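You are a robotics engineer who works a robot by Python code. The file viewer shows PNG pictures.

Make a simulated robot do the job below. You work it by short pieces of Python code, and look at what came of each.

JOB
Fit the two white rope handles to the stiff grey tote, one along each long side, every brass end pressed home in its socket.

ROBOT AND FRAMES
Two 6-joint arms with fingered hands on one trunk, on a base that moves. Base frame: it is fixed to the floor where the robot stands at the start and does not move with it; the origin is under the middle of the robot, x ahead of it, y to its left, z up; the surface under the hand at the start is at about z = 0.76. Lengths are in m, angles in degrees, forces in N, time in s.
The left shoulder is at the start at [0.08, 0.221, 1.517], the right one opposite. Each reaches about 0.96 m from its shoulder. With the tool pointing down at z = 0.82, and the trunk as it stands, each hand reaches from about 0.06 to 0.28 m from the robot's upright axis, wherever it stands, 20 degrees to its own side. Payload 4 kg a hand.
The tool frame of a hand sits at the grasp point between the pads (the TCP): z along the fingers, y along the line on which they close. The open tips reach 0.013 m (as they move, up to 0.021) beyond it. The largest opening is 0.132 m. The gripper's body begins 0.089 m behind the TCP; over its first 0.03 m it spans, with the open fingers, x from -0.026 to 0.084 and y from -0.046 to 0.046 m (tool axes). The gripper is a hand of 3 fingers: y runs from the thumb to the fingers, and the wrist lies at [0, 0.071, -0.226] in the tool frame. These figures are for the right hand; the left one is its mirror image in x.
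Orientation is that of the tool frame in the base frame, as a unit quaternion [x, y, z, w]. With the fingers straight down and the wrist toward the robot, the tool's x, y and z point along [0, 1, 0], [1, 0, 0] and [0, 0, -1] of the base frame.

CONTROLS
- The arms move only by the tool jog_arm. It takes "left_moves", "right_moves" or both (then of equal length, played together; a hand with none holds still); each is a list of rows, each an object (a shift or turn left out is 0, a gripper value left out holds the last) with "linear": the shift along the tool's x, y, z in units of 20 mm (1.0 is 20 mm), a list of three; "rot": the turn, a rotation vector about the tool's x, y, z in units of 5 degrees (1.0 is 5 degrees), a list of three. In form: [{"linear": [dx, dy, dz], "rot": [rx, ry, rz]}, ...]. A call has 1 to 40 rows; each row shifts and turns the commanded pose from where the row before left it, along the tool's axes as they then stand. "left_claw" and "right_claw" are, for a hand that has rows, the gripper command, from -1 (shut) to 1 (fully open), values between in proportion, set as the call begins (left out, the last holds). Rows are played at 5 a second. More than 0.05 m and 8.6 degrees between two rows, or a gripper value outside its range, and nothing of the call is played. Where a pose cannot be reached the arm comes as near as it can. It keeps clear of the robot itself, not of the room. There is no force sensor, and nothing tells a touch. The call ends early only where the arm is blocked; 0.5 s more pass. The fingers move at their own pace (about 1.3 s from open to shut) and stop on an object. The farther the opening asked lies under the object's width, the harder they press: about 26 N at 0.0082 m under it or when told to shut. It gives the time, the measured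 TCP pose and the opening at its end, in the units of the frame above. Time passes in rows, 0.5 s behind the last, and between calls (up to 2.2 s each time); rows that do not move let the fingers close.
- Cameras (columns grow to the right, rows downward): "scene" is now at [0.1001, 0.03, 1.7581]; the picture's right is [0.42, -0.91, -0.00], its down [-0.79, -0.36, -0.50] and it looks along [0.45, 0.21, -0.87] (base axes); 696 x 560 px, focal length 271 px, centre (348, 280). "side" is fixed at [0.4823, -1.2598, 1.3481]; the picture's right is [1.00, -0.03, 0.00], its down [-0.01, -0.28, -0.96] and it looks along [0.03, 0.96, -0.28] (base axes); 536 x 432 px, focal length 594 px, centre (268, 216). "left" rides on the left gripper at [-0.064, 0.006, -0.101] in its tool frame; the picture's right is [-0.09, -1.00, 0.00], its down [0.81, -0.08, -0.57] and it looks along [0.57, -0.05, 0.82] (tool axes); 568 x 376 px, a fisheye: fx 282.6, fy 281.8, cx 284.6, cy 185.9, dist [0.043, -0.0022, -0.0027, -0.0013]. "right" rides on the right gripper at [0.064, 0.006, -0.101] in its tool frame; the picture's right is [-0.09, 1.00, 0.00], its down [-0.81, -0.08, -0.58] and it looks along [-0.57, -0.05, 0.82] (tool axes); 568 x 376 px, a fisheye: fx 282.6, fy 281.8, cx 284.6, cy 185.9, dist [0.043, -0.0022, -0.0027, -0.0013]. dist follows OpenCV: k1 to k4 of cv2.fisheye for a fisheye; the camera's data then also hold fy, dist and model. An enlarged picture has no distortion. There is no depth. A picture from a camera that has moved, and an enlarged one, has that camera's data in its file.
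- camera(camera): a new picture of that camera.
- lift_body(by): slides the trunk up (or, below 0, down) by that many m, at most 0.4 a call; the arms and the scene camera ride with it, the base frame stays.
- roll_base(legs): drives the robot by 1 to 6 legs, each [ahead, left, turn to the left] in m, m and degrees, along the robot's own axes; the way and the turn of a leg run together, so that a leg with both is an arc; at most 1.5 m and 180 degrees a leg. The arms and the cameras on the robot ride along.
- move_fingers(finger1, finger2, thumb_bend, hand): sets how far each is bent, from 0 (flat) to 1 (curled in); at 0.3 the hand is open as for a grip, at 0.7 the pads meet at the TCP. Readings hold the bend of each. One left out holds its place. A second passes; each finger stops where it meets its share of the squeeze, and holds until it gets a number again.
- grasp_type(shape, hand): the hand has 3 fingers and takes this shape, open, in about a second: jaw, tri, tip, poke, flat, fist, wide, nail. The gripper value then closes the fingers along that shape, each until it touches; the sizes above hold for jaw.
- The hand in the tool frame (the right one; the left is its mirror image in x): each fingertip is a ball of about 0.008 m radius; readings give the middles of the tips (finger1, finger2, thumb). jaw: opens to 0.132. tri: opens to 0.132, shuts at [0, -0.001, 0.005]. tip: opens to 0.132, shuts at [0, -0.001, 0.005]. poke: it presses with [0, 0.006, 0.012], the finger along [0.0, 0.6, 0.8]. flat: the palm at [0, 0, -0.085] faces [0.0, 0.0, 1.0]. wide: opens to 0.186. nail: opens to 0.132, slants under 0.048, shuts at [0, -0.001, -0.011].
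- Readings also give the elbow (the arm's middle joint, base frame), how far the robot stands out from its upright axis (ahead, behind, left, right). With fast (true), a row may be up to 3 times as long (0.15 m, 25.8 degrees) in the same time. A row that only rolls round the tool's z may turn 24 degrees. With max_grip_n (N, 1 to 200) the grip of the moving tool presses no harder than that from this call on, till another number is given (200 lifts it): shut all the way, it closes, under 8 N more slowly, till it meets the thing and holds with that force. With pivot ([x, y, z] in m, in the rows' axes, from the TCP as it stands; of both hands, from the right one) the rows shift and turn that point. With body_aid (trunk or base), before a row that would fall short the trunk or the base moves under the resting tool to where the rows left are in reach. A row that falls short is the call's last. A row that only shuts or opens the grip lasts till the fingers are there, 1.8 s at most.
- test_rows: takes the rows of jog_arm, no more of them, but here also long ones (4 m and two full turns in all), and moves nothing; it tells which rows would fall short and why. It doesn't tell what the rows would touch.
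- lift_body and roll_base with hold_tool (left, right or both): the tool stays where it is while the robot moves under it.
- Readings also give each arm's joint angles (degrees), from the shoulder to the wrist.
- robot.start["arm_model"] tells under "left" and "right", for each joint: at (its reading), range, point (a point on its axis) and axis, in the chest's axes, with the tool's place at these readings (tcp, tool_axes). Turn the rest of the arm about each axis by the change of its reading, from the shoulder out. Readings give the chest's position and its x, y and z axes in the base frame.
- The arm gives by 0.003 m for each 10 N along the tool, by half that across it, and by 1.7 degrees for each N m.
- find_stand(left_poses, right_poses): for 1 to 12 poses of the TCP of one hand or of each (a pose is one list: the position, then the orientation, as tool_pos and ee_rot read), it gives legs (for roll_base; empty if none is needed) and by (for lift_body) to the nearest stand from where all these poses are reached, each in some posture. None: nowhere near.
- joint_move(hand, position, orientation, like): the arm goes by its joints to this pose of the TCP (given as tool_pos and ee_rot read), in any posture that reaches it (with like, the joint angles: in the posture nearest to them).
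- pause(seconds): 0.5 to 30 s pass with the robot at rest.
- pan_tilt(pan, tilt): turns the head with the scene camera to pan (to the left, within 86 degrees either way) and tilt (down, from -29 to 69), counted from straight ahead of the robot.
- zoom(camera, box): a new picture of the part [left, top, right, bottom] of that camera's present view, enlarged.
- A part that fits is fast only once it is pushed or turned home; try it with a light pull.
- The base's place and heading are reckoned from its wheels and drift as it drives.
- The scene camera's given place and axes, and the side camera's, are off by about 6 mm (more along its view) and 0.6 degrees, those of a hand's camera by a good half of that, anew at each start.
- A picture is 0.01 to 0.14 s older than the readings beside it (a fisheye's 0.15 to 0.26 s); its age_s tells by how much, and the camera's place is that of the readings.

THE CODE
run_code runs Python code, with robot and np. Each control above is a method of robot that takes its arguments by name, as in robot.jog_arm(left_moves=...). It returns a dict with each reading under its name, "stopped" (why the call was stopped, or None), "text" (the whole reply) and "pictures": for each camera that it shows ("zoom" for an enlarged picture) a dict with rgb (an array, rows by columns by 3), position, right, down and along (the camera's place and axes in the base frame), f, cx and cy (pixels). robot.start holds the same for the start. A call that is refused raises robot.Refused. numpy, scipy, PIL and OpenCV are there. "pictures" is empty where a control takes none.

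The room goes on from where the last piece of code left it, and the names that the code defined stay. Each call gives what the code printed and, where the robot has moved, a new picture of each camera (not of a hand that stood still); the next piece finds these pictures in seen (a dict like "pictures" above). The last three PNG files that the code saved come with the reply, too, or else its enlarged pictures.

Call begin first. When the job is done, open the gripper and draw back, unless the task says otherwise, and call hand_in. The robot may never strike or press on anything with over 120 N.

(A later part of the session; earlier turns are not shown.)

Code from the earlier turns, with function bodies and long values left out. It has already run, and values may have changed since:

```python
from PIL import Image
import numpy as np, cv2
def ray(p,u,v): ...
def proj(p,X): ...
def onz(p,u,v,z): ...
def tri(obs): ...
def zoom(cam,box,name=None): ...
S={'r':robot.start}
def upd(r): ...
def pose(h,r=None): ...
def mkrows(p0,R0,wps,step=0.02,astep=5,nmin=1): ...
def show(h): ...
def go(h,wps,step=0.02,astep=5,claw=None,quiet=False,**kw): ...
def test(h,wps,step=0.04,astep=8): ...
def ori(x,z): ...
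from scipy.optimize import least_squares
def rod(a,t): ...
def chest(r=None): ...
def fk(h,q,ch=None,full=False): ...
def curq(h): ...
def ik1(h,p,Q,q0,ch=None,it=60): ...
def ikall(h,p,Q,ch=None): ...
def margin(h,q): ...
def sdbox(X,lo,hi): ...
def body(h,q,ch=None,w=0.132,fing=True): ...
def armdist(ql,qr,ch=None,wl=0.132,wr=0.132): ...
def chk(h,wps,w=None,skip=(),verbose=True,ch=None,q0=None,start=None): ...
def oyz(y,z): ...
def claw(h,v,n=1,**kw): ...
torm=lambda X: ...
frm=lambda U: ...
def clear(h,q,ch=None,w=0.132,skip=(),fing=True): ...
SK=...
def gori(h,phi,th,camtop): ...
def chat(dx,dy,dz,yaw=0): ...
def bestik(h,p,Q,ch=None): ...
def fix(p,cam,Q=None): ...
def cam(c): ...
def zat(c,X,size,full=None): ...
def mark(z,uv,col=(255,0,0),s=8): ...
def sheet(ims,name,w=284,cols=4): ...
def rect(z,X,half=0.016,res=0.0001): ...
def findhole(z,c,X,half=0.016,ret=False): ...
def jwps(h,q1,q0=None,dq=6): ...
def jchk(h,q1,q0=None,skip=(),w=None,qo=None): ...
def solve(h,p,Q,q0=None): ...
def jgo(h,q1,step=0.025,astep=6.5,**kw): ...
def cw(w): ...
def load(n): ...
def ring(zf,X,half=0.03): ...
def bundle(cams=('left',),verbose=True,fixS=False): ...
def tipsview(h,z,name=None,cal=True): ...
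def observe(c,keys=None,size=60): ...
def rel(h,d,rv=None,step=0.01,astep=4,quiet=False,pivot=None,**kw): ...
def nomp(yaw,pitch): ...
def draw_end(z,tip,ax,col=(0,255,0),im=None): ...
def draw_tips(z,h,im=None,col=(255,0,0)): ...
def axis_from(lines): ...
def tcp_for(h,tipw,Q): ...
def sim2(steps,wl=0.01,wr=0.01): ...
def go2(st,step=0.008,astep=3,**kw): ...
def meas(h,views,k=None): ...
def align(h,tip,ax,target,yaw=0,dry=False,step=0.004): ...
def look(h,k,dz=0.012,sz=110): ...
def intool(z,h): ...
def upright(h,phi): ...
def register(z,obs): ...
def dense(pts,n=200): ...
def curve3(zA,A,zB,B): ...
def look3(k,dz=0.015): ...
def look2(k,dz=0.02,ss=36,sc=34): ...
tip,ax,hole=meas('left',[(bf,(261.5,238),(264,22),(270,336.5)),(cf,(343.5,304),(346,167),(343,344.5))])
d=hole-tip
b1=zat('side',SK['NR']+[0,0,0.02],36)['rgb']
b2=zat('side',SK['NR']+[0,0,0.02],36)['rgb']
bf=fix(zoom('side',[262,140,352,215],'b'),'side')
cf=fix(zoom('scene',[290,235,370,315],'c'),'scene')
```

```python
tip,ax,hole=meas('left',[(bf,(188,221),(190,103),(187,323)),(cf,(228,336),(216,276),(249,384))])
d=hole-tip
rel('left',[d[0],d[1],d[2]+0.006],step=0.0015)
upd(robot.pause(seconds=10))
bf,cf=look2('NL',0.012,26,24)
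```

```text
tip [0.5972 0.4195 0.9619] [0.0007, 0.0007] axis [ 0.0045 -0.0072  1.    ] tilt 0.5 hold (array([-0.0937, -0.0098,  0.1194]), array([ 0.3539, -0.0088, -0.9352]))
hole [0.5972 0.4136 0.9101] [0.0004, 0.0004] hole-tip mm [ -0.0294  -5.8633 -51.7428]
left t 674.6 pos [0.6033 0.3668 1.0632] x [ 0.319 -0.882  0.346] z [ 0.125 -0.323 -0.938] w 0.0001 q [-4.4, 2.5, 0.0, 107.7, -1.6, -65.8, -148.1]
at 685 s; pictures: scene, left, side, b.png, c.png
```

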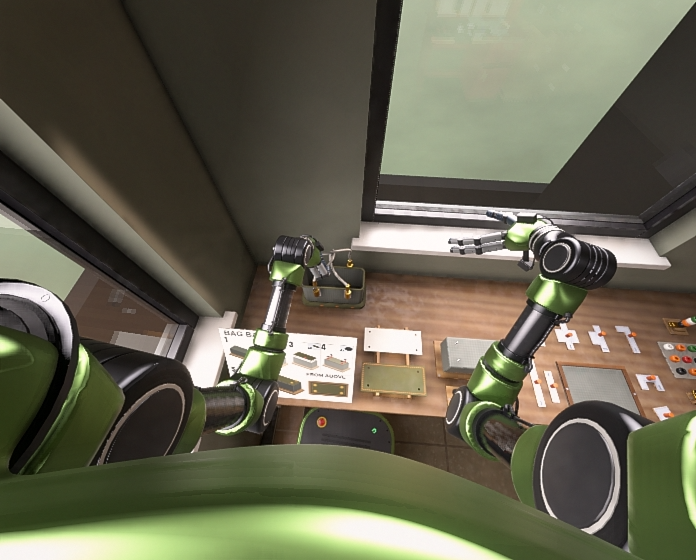

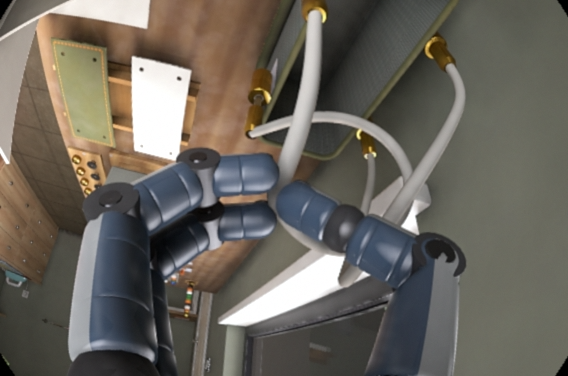

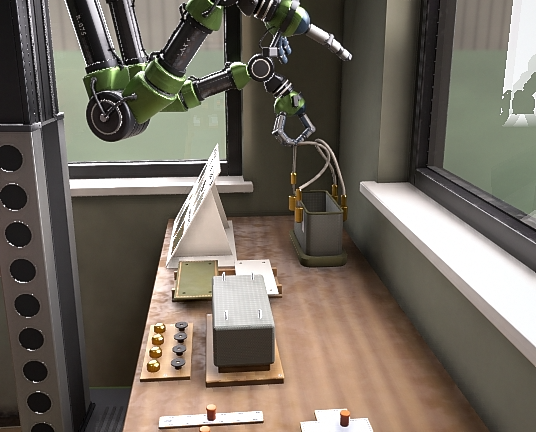

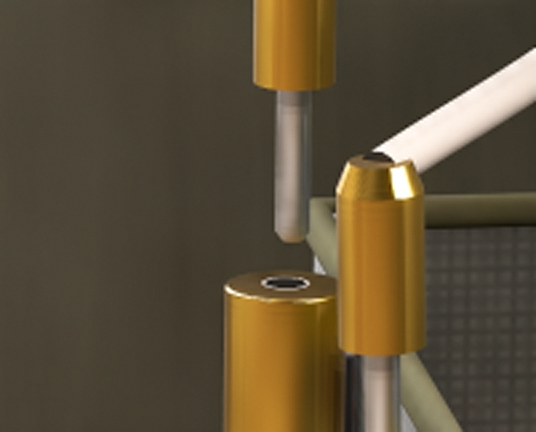

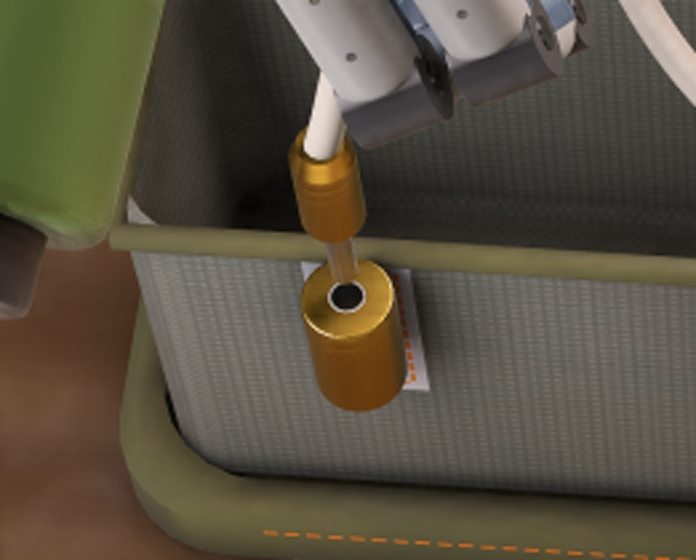

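```python
tip,ax,hole=meas('left',[(bf,(291,240),(295,10),(285,283)),(cf,(344,277),(322,147),(346,296))])
d=hole-tip
rel('left',[d[0],d[1],d[2]+0.003],step=0.0006)
upd(robot.pause(seconds=4))
rel('left',[0,0,-0.007],step=0.0007)
b1=zat('side',SK['NL']+[0,0,0.02],36)['rgb']
rel('left',[0,0,-0.010],step=0.001)
b2=zat('side',SK['NL']+[0,0,0.02],36)['rgb']; sheet([b1,b2],'b',w=536,cols=2)
cf=zoom('scene',[290,235,370,315],'c')
```

```text
tip [0.5981 0.4134 0.9177] [0.0009, 0.0009] axis [ 0.004  -0.0169  0.9999] tilt 1.0 hold (array([-0.0934, -0.0103,  0.1207]), array([ 0.3623, -0.005 , -0.9321]))
hole [0.5972 0.4136 0.9096] [0.0008, 0.0008] hole-tip mm [-0.8953  0.1526 -8.1145]
left t 687.2 pos [0.6014 0.3661 1.0584] x [ 0.319 -0.882  0.347] z [ 0.123 -0.325 -0.938] w 0.0001 q [-4.3, 2.2, 0.0, 107.2, -1.6, -65.0, -148.1]
left t 694.1 pos [0.6005 0.3656 1.0515] x [ 0.319 -0.882  0.347] z [ 0.123 -0.325 -0.938] w 0.0001 q [-4.4, 1.9, 0.0, 106.2, -1.6, -63.7, -148.0]
left t 696.5 pos [0.6026 0.3663 1.0426] x [ 0.319 -0.882  0.346] z [ 0.125 -0.323 -0.938] w 0.0001 q [-4.3, 1.7, 0.0, 105.0, -1.6, -62.3, -148.0]
at 697 s; pictures: scene, left, side, b.png, c.png
```

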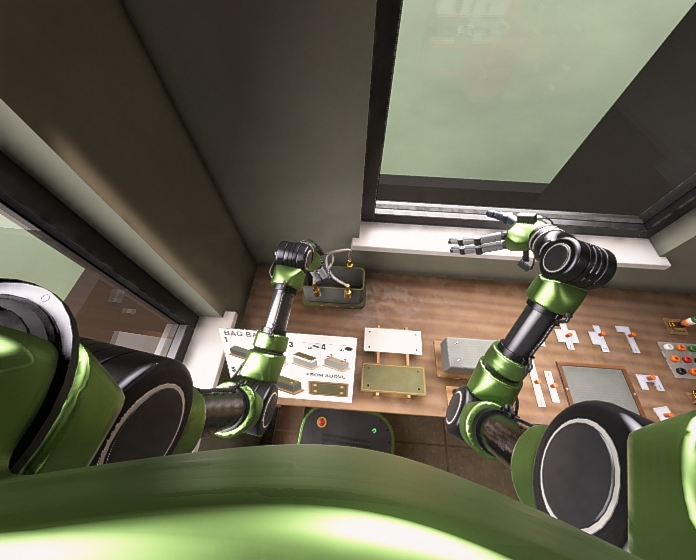

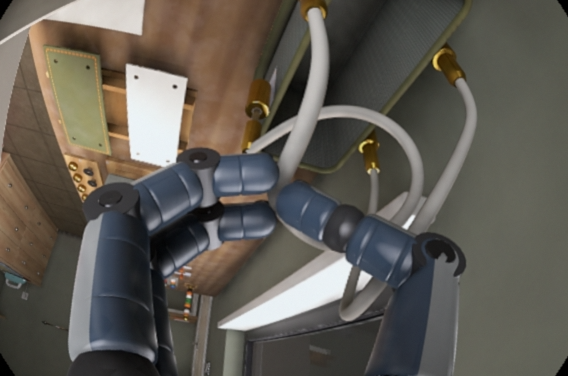

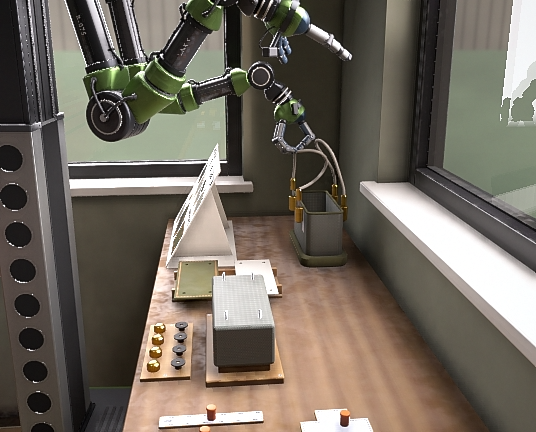

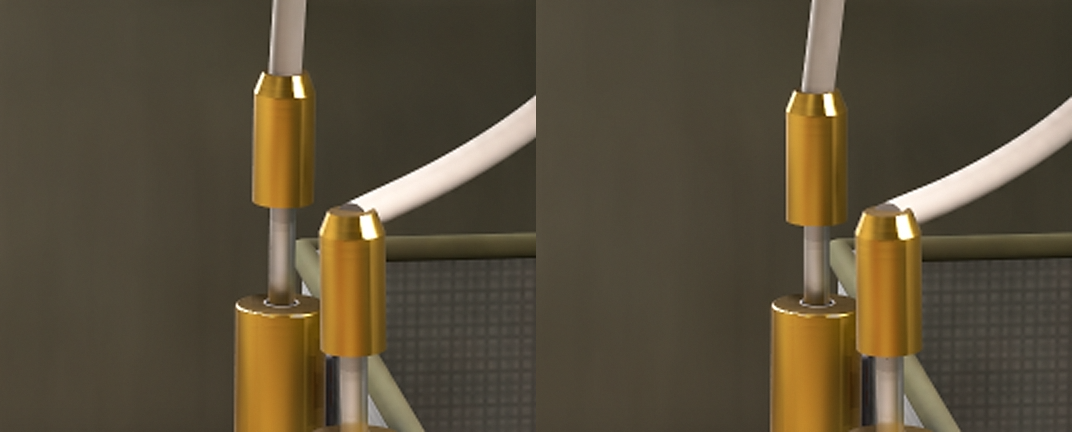

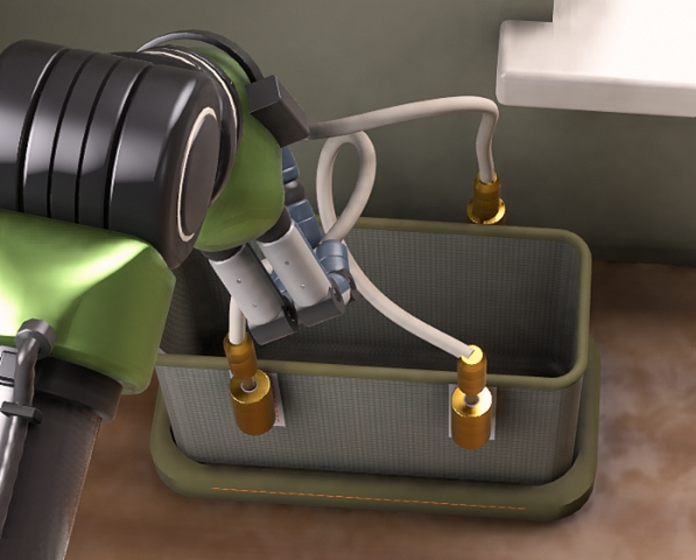

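```python
claw('right',cw(0.036))
phi=65; QG=gori('right',phi,50,0); f=np.array([np.cos(np.radians(phi)),np.sin(np.radians(phi)),0])
G=SK['NR']+[0,0,0.019+0.021]; T=G-QG.apply([0,-0.0003,0.0042])
wps=[([0.57,0.08,1.10],gori('right',60,48,0)),(T-0.11*f+[0,0,0.03],QG),(T-0.04*f,QG)]
ok,_=chk('right',wps+[(T,QG),(T-[0,0,0.02],QG)],w=0.036,skip=('tote',))
if ok: go('right',wps,step=0.012)
af=fix(zoom('right',[205,60,365,230],'a'),'right'); bf=fix(zat('side',SK['NR']+[0,0,0.035],56),'side'); Image.fromarray(bf['rgb']).save('b.png')
cf=fix(zat('scene',SK['NR']+[0,0,0.03],44),'scene'); Image.fromarray(cf['rgb']).save('c.png')
```

```text
right w 0.0347 bend [0.59, 0.59, 0.6] tips [[0.012, 0.0265, 0.0051], [-0.0119, 0.0263, 0.0049], [0.0, -0.027, 0.0042]]
[0.57 0.08 1.1 ] q [   3.   -9.  119.   12.  -56. -139.] margin 13.5 err 0.0 jump 2 (0.195, 'tip', 'arch1') (0.235, 'fing', 'tip')
[0.5571 0.1903 0.9834] q [ -16.   -9.  100.   -4.  -37. -122.] margin 30.0 err 0.0 jump 3 (0.11, 'fing', 'sign') (0.144, 'tip', 'tip')
[0.5867 0.2537 0.9534] q [ -24.   -1.   86.  -17.  -33. -107.] margin 50.4 err 0.0 jump 4 (0.043, 'tip', 'arch1') (0.098, 'tip', 'fing')
[0.6036 0.29   0.9534] q [ -28.    4.   81.  -22.  -34. -100.] margin 63.4 err 0.0 jump 4 (0.009, 'tip', 'arch1') (0.067, 'tip', 'fing')
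[0.6036 0.29   0.9334] q [-28.   5.  76. -24. -31. -97.] margin 68.4 err 0.0 jump 2 (0.009, 'tip', 'arch1') (0.072, 'tip', 'fing')
right t 707.9 pos [0.5837 0.2553 0.9546] x [-0.323 -0.693 -0.645] z [ 0.271  0.585 -0.765] w 0.0346 q [-23.7, -0.9, 0.0, 86.6, -16.2, -32.9, -107.1]
at 708 s; pictures: scene, right, side, a.png, b.png, c.png
```

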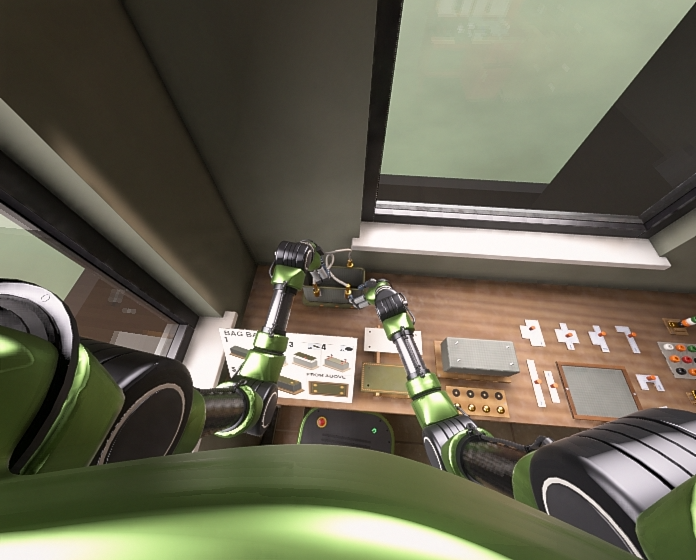

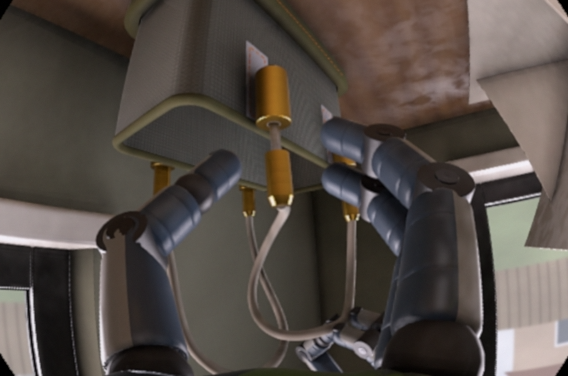

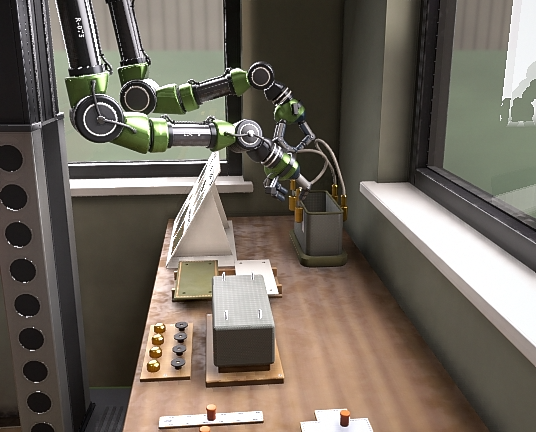

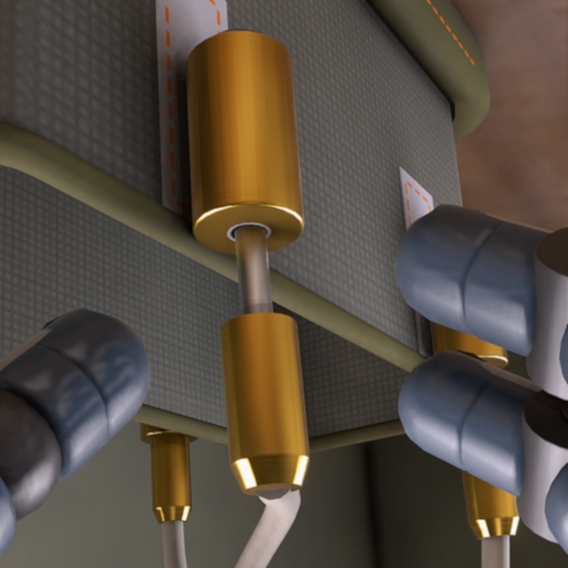

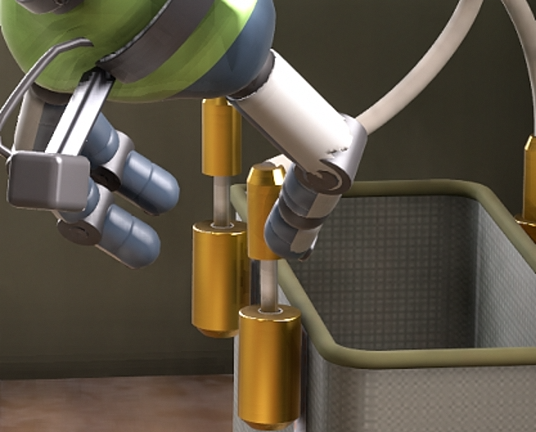

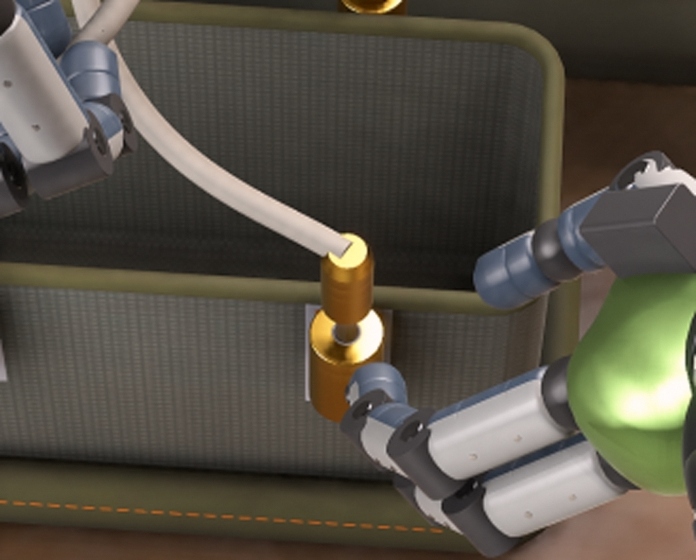

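```python
top,e=tri([(bf,266,166),(cf,347,251)]); hole,e2=tri([(bf,269.5,310),(cf,346,332)]); print(top,e,hole,e2)
print('R cam only',onz(af,248,231,hole[2]))
o,d1=ray(af,248,231); _,d2=ray(af,273,490)
s=least_squares(lambda x:(o+d2*x[1]-o-d1*x[0]-(top-hole))*1000,[0.15,0.15]); hR=o+d1*s.x[0]; print('by size',hR,s.fun,'offset',(hR-hole)*1000)
ax=(top-hole)/np.linalg.norm(top-hole); tip=top-ax*0.0625
Image.fromarray(draw_tips(bf,'right',draw_end(bf,tip,ax))).save('b.png'); Image.fromarray(draw_tips(af,'right',draw_end(af,tip,ax))).save('a.png'); Image.fromarray(draw_tips(cf,'right',draw_end(cf,tip,ax))).save('c.png')
```

```text
[0.6041 0.2935 0.9622] [0.0008, 0.0008] [0.606  0.2938 0.9094] [0.0009, 0.0009]
R cam only [0.6107 0.295  0.9094]
by size [0.6071 0.2887 0.9131] [ 0.0779 -0.0432  0.0024] offset [ 1.0849 -5.0926  3.6953]
at 708 s; pictures: b.png, a.png, c.png
```

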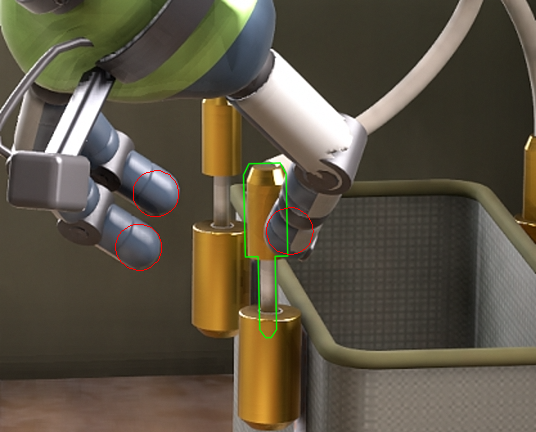

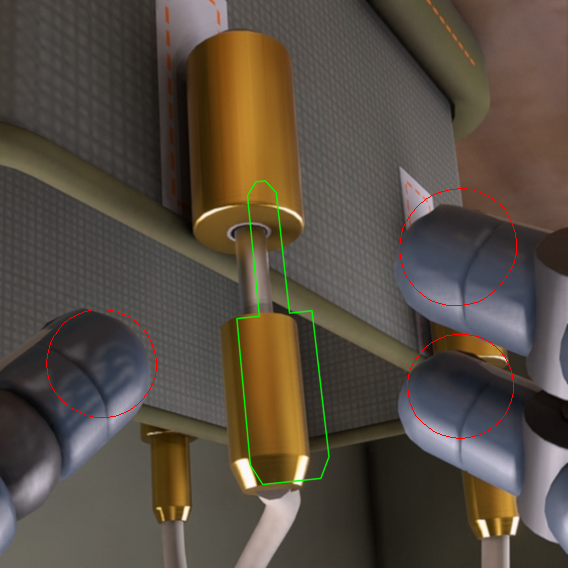

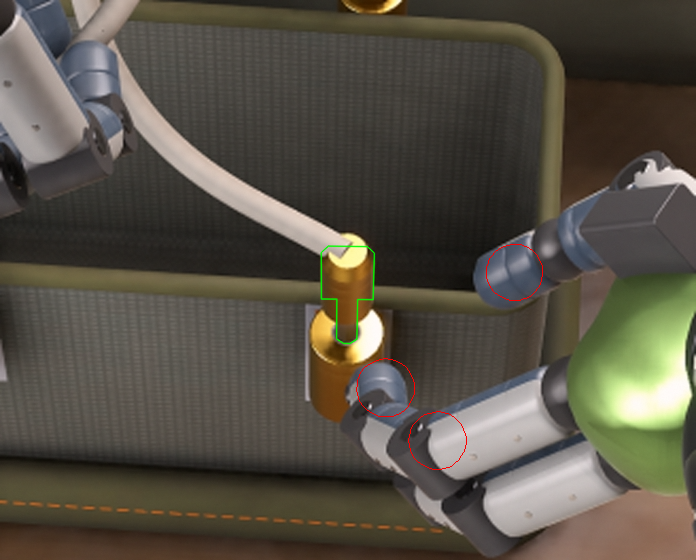

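```python
OFF=np.array([0.001,-0.003,0]); yt=QG.apply([0,1,0])
G=top-ax*0.0125+OFF; T=G-QG.apply([0,-0.0003,0.0042])-yt*0.0005
go('right',[(T,QG)],step=0.004)
af=fix(zoom('right',[205,60,365,230]),'right'); bf=fix(zat('side',SK['NR']+[0,0,0.035],44),'side'); cf=fix(zat('scene',SK['NR']+[0,0,0.03],36),'scene')
Image.fromarray(draw_tips(af,'right',draw_end(af,tip+OFF,ax))).save('a.png'); Image.fromarray(bf['rgb']).save('b.png'); Image.fromarray(cf['rgb']).save('c.png')
```

```text
right t 710.3 pos [0.6042 0.2867 0.9516] x [-0.32  -0.698 -0.64 ] z [ 0.272  0.58  -0.768] w 0.0346 q [-26.9, 4.2, 0.0, 80.4, -21.6, -33.1, -100.8]
at 710 s; pictures: scene, right, side, a.png, b.png, c.png
```

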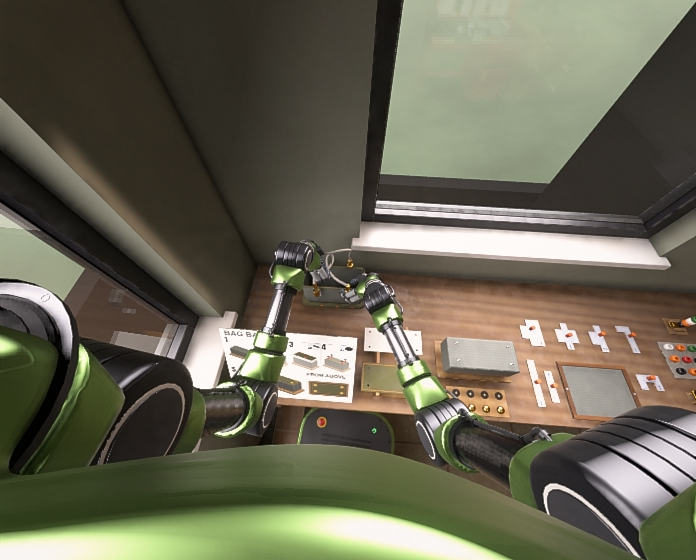

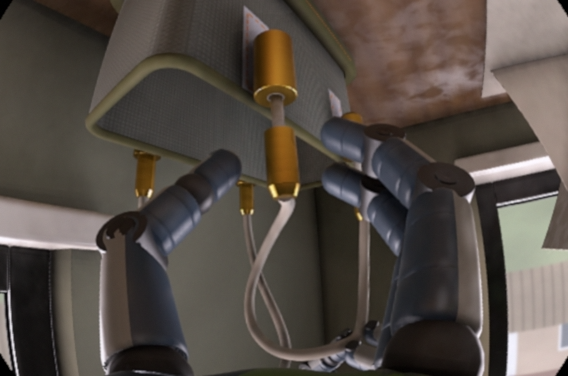

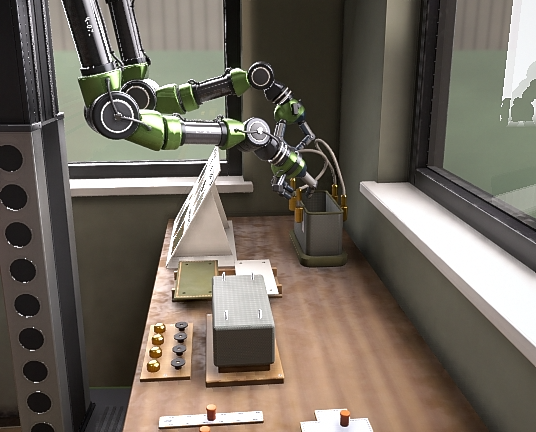

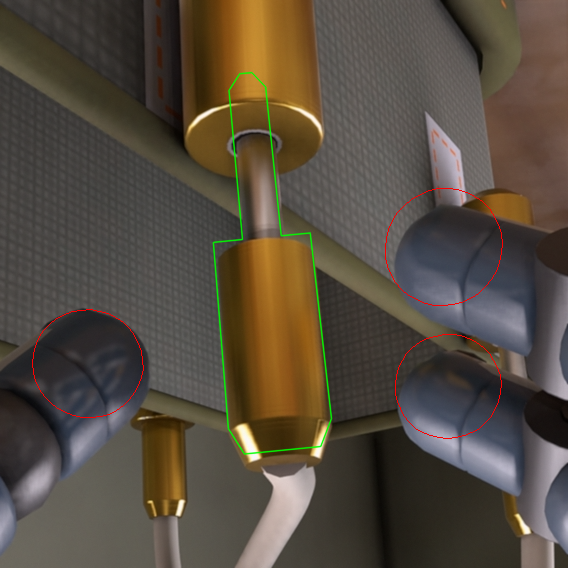

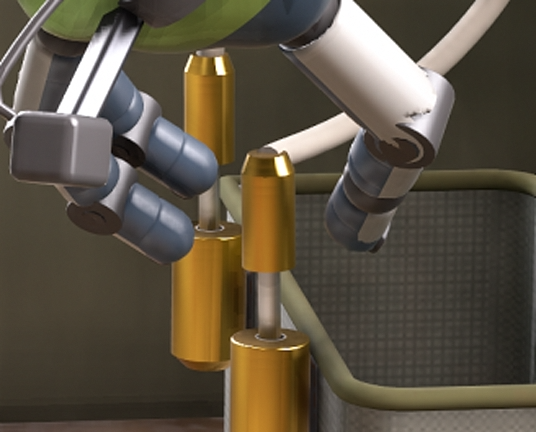

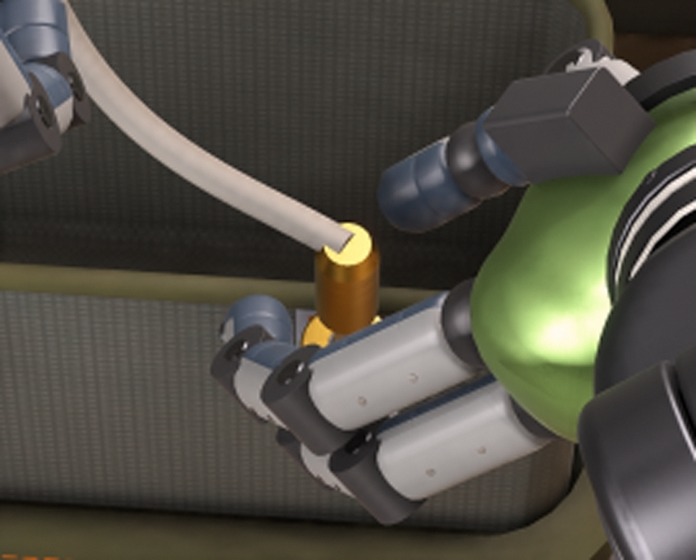

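```python
th_,e1=tri([(bf,354,224),(cf,412,200)]); uf,e2=tri([(bf,190,169),(cf,257,328)]); p,Q=pose('right'); tp=np.array(S['r']['right_fingertips'])
top,e=tri([(bf,268,152),(cf,349,245)])
c1=th_-Q.apply(tp[2]-[0,-0.0003,0.0042]); c2=uf-Q.apply(tp[1]-[0,-0.0003,0.0042]); print(c1,e1,c2,e2,top,e)
d=top-ax*0.0125-(c1+c2)/2-yt*0.0008; print(d*1000)
rel('right',d,step=0.0015)
claw('right',-1,n=4,max_grip_n=6); claw('right',-1,n=3,max_grip_n=14)
af=fix(zoom('right',[205,60,365,230],'a'),'right'); bf=fix(zat('side',SK['NR']+[0,0,0.025],40),'side'); Image.fromarray(bf['rgb']).save('b.png')
```

```text
[0.6036 0.2925 0.9446] [0.0008, 0.0008] [0.6046 0.2918 0.9476] [0.0008, 0.0008] [0.6044 0.293  0.9623] [0.0011, 0.0011]
[1.5158 0.6174 3.649 ]
right t 711.3 pos [0.6059 0.2867 0.9539] x [-0.32  -0.698 -0.64 ] z [ 0.272  0.58  -0.768] w 0.0346 q [-26.9, 4.4, 0.0, 80.9, -21.2, -33.7, -101.4]
right w 0.0047 bend [0.68, 0.68, 0.68] tips [[0.0121, 0.0118, 0.0065], [-0.0124, 0.0111, 0.0058], [-0.0005, -0.0131, 0.0041]]
right w 0.0045 bend [0.68, 0.68, 0.68] tips [[0.0112, 0.0115, 0.0056], [-0.0115, 0.0105, 0.005], [-0.0005, -0.0117, 0.0049]]
at 714 s; pictures: scene, right, side, a.png, b.png
```

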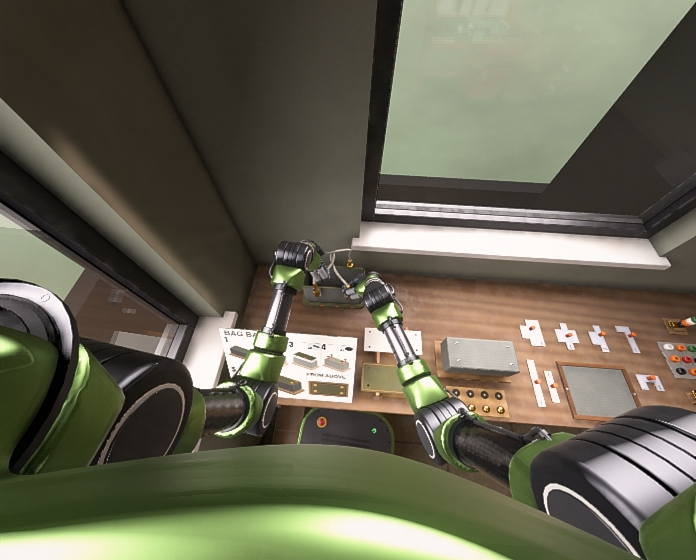

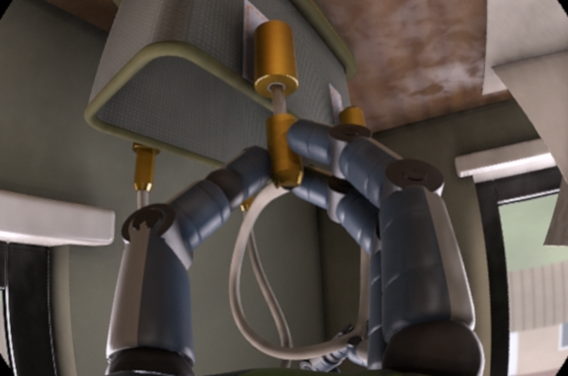

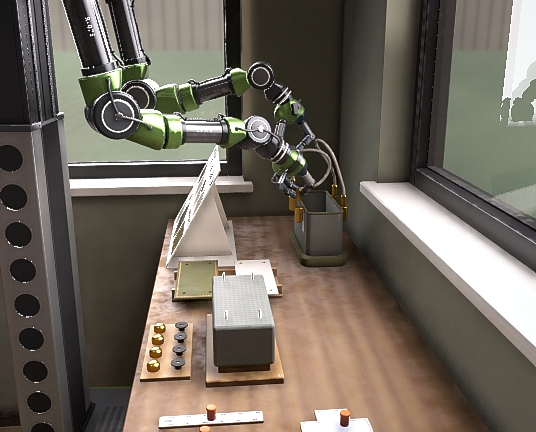

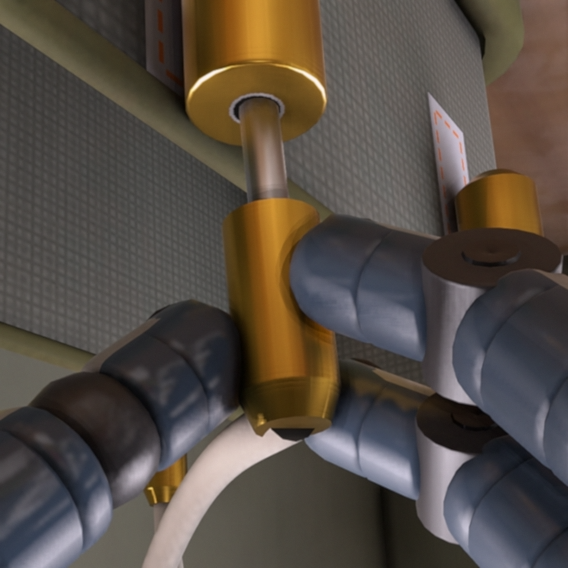

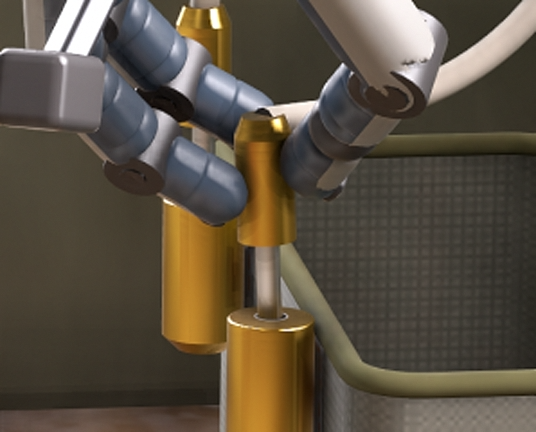

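```python
import inspect
print(pose('right')); print(pose('left'))
look2('NR')
```

```text
(array([0.606 , 0.2866, 0.9539]), Rotation.from_matrix(array([[-0.3203, -0.9076,  0.2715],
                            [-0.698 ,  0.4199,  0.5801],
                            [-0.6405, -0.0037, -0.768 ]])))
(array([0.6024, 0.3662, 1.0407]), Rotation.from_matrix(array([[ 0.3188, -0.9396,  0.1246],
                            [-0.8824, -0.3422, -0.323 ],
                            [ 0.3462, -0.007 , -0.9381]])))
at 714 s; pictures: b.png, c.png
```

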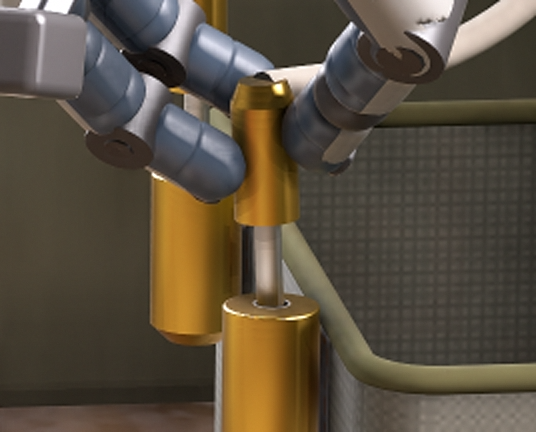

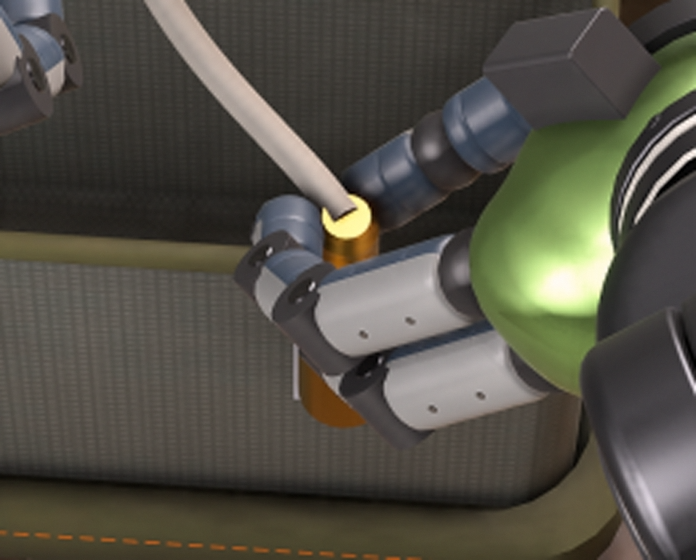

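```python
r=rel('right',[0,0,-0.014],step=0.002)
print(r['stopped'])
look2('NR',0.015)
```

```text
right t 715.6 pos [0.6072 0.2877 0.9456] x [-0.321 -0.695 -0.644] z [ 0.271  0.584 -0.765] w 0.0051 q [-26.8, 5.0, 0.0, 78.5, -22.0, -31.9, -100.3]
None
at 716 s; pictures: scene, right, side, b.png, c.png
```

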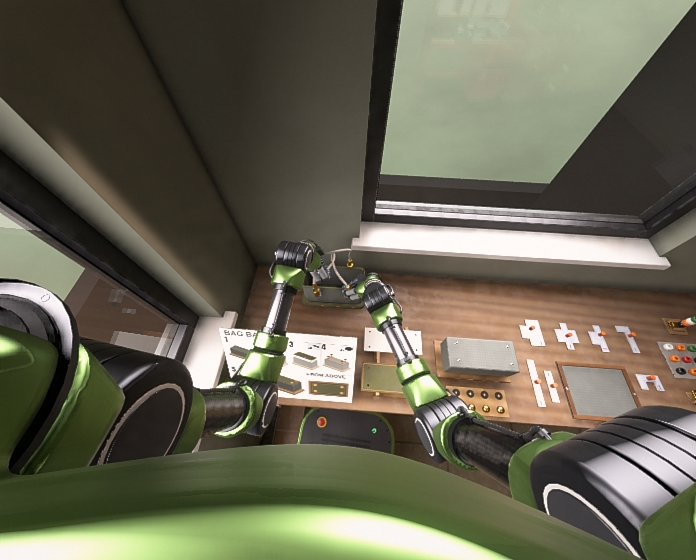

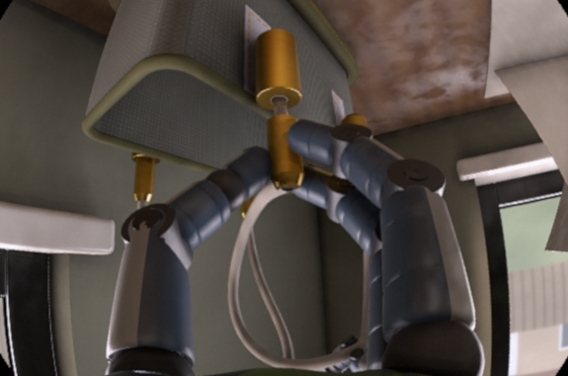

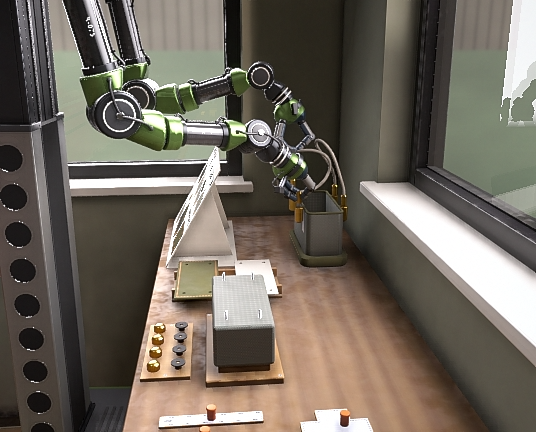

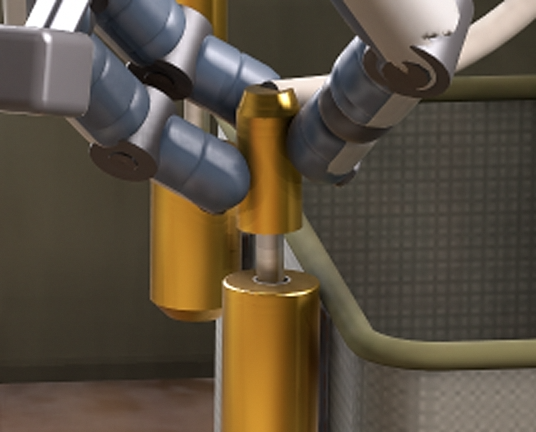

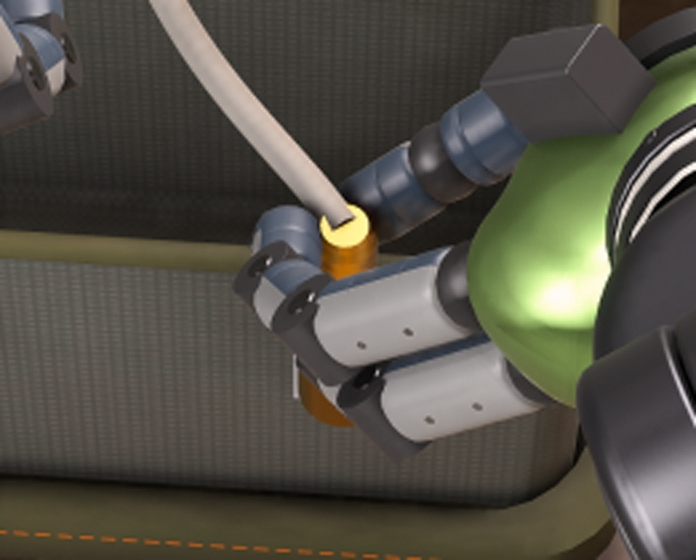

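```python
r=rel('right',[0,0,-0.006],step=0.002,max_grip_n=20)
a=zat('side',SK['NR']+[0,0,0.008],26)
r=rel('right',[0,0,-0.004],step=0.002)
b=zat('side',SK['NR']+[0,0,0.008],26)
sheet([a['rgb'],b['rgb']],'s.png',536,2)
```

```text
right t 716.8 pos [0.6091 0.2887 0.9407] x [-0.321 -0.695 -0.644] z [ 0.271  0.584 -0.765] w 0.0057 q [-26.7, 5.4, 0.0, 77.0, -22.5, -31.0, -99.6]
right t 717.6 pos [0.6086 0.287  0.9391] x [-0.319 -0.693 -0.646] z [ 0.274  0.585 -0.763] w 0.0057 q [-26.6, 5.4, 0.0, 76.5, -22.8, -30.3, -99.3]
at 718 s; pictures: scene, right, side, s.png.png
```

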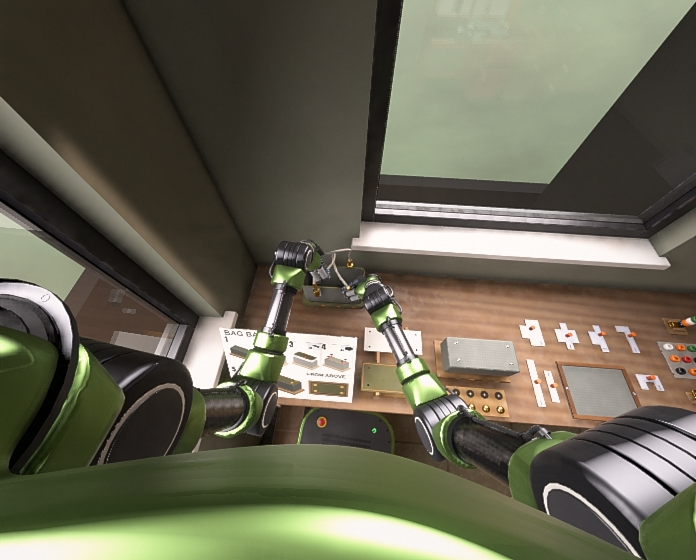

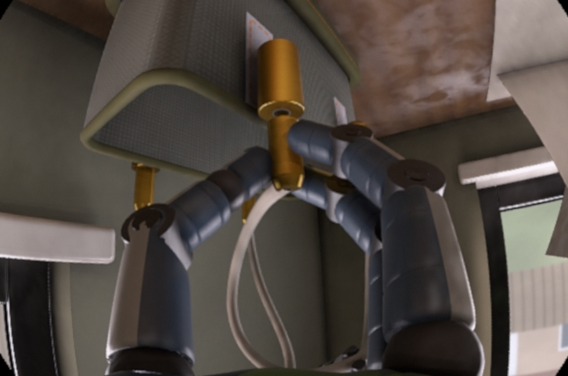

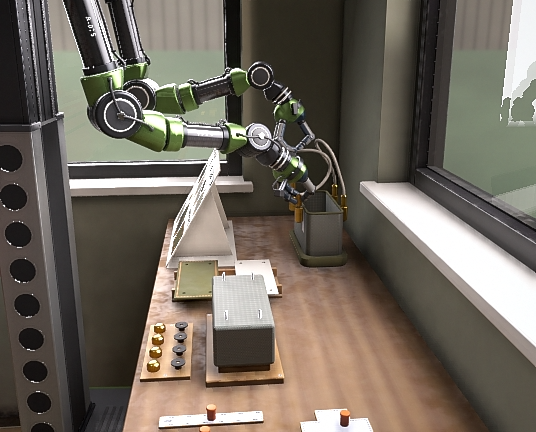

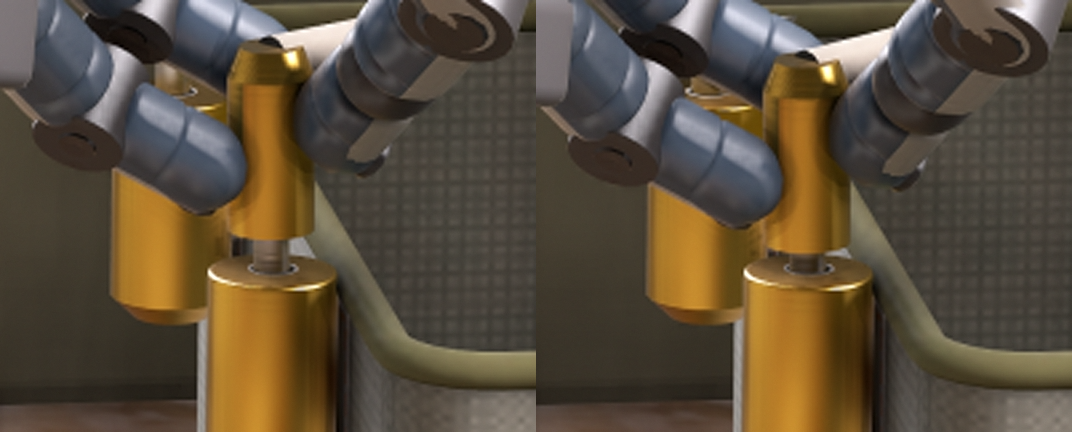

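```python
ims=[]
for d in (0.003,0.003):
    r=rel('right',[0,0,-d],step=0.0015,max_grip_n=22)
    ims.append(zat('side',SK['NR']+[0,0,0.008],26)['rgb'])
sheet(ims,'s',536,2)
```

```text
right t 718.4 pos [0.608  0.2872 0.935 ] x [-0.32  -0.695 -0.644] z [ 0.271  0.584 -0.765] w 0.0058 q [-26.7, 5.6, 0.0, 75.8, -23.2, -29.9, -98.8]
right t 719.2 pos [0.6081 0.2873 0.934 ] x [-0.318 -0.694 -0.646] z [ 0.275  0.584 -0.764] w 0.0056 q [-26.7, 5.7, 0.0, 75.2, -23.6, -29.4, -98.4]
at 719 s; pictures: scene, right, side, s.png
```

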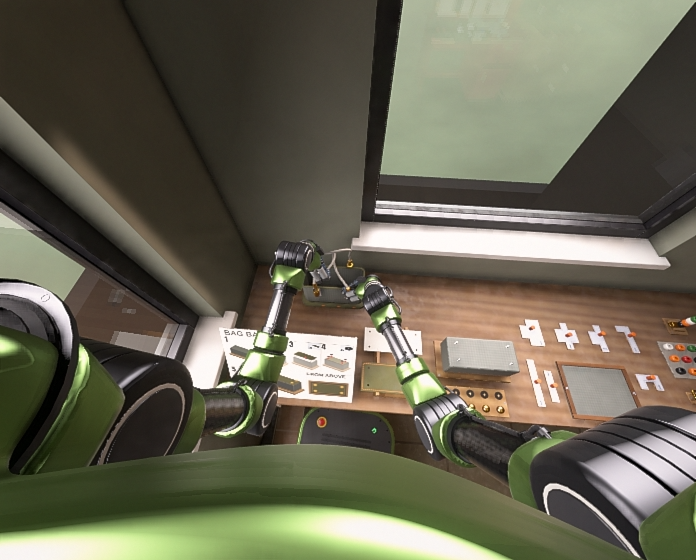

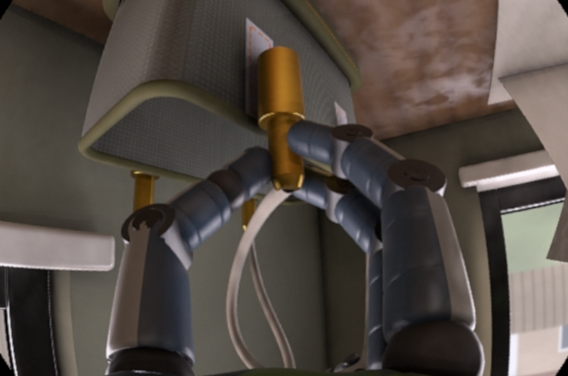

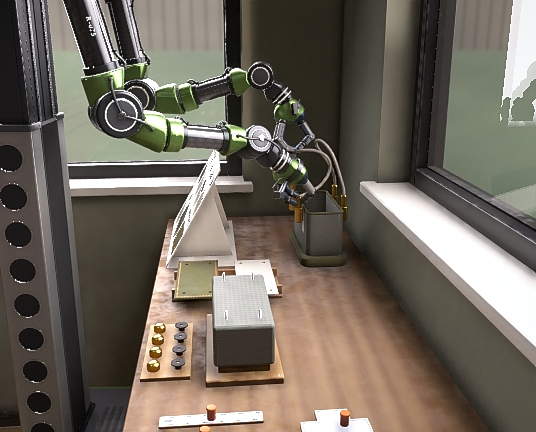

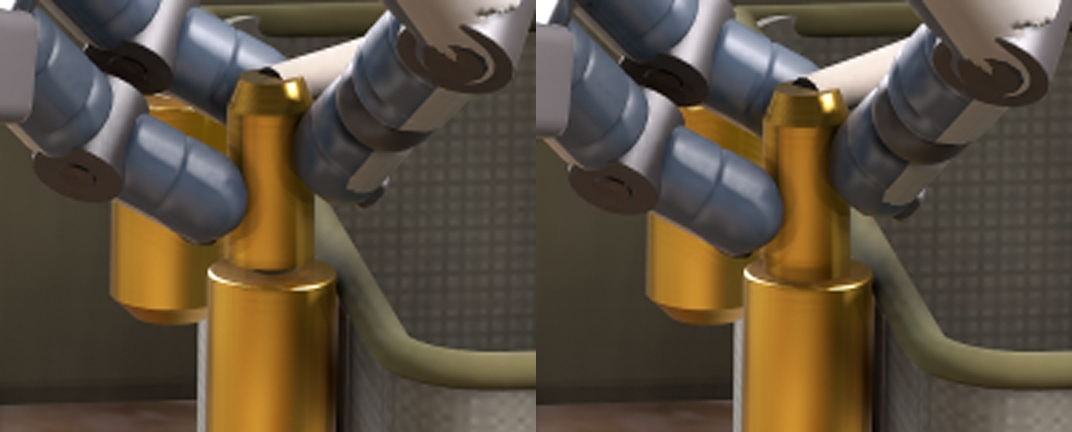

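```python
ims=[zat('side',SK['NR']+[0,0,0.008],26)['rgb']]
r=rel('right',[0,0,-0.0025],step=0.00125)
ims.append(zat('side',SK['NR']+[0,0,0.008],26)['rgb'])
sheet(ims,'s',536,2)
```

```text
right t 719.8 pos [0.6083 0.2873 0.9337] x [-0.318 -0.694 -0.646] z [ 0.275  0.584 -0.764] w 0.0062 q [-26.6, 5.8, 0.0, 74.9, -23.6, -29.2, -98.3]
at 720 s; pictures: scene, side, s.png
```

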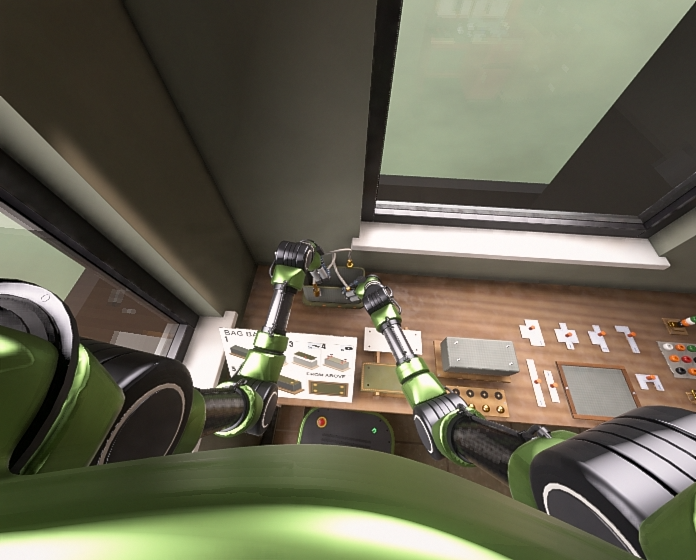

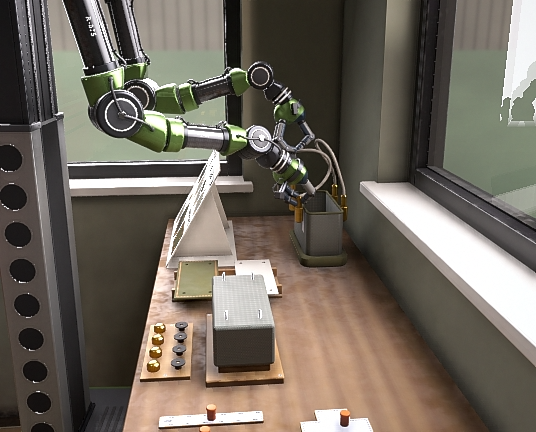

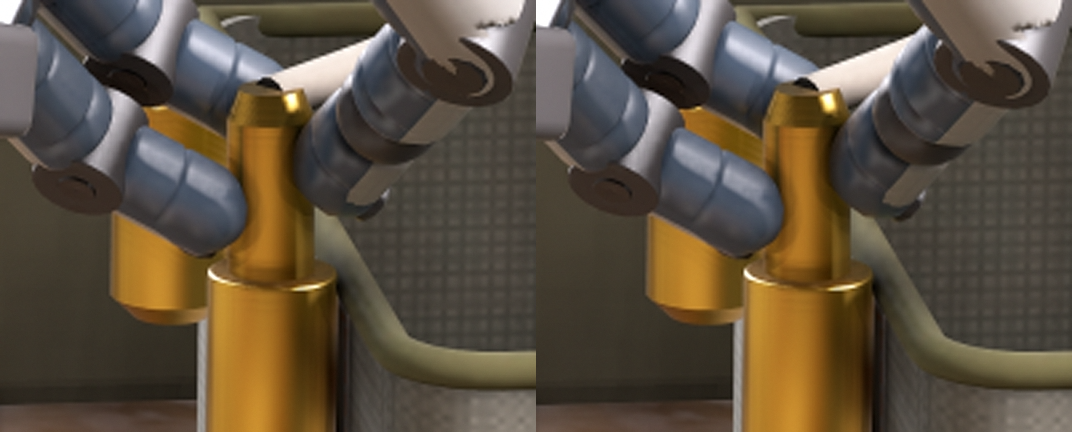

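```python
ims=[]
for d in (0.009,0.003,0.002):
    r=rel('right',[0,0,d],step=0.002)
    ims.append(zat('side',SK['NR']+[0,0,0.008],26)['rgb'])
sheet(ims,'s',500,3)
```

```text
right t 721.3 pos [0.6076 0.2871 0.9344] x [-0.324 -0.697 -0.64 ] z [ 0.27   0.58  -0.768] w 0.0061 q [-26.8, 5.4, 0.0, 75.9, -23.4, -30.1, -98.7]
right t 722.0 pos [0.6082 0.2875 0.9346] x [-0.325 -0.699 -0.637] z [ 0.268  0.578 -0.771] w 0.0061 q [-26.8, 5.4, 0.0, 76.1, -23.3, -30.5, -98.9]
right t 723.4 pos [0.6081 0.2869 0.9365] x [-0.325 -0.699 -0.637] z [ 0.268  0.578 -0.771] w 0.0058 q [-26.8, 5.2, 0.0, 77.0, -22.7, -31.2, -99.6]
at 723 s; pictures: scene, right, side, s.png
```

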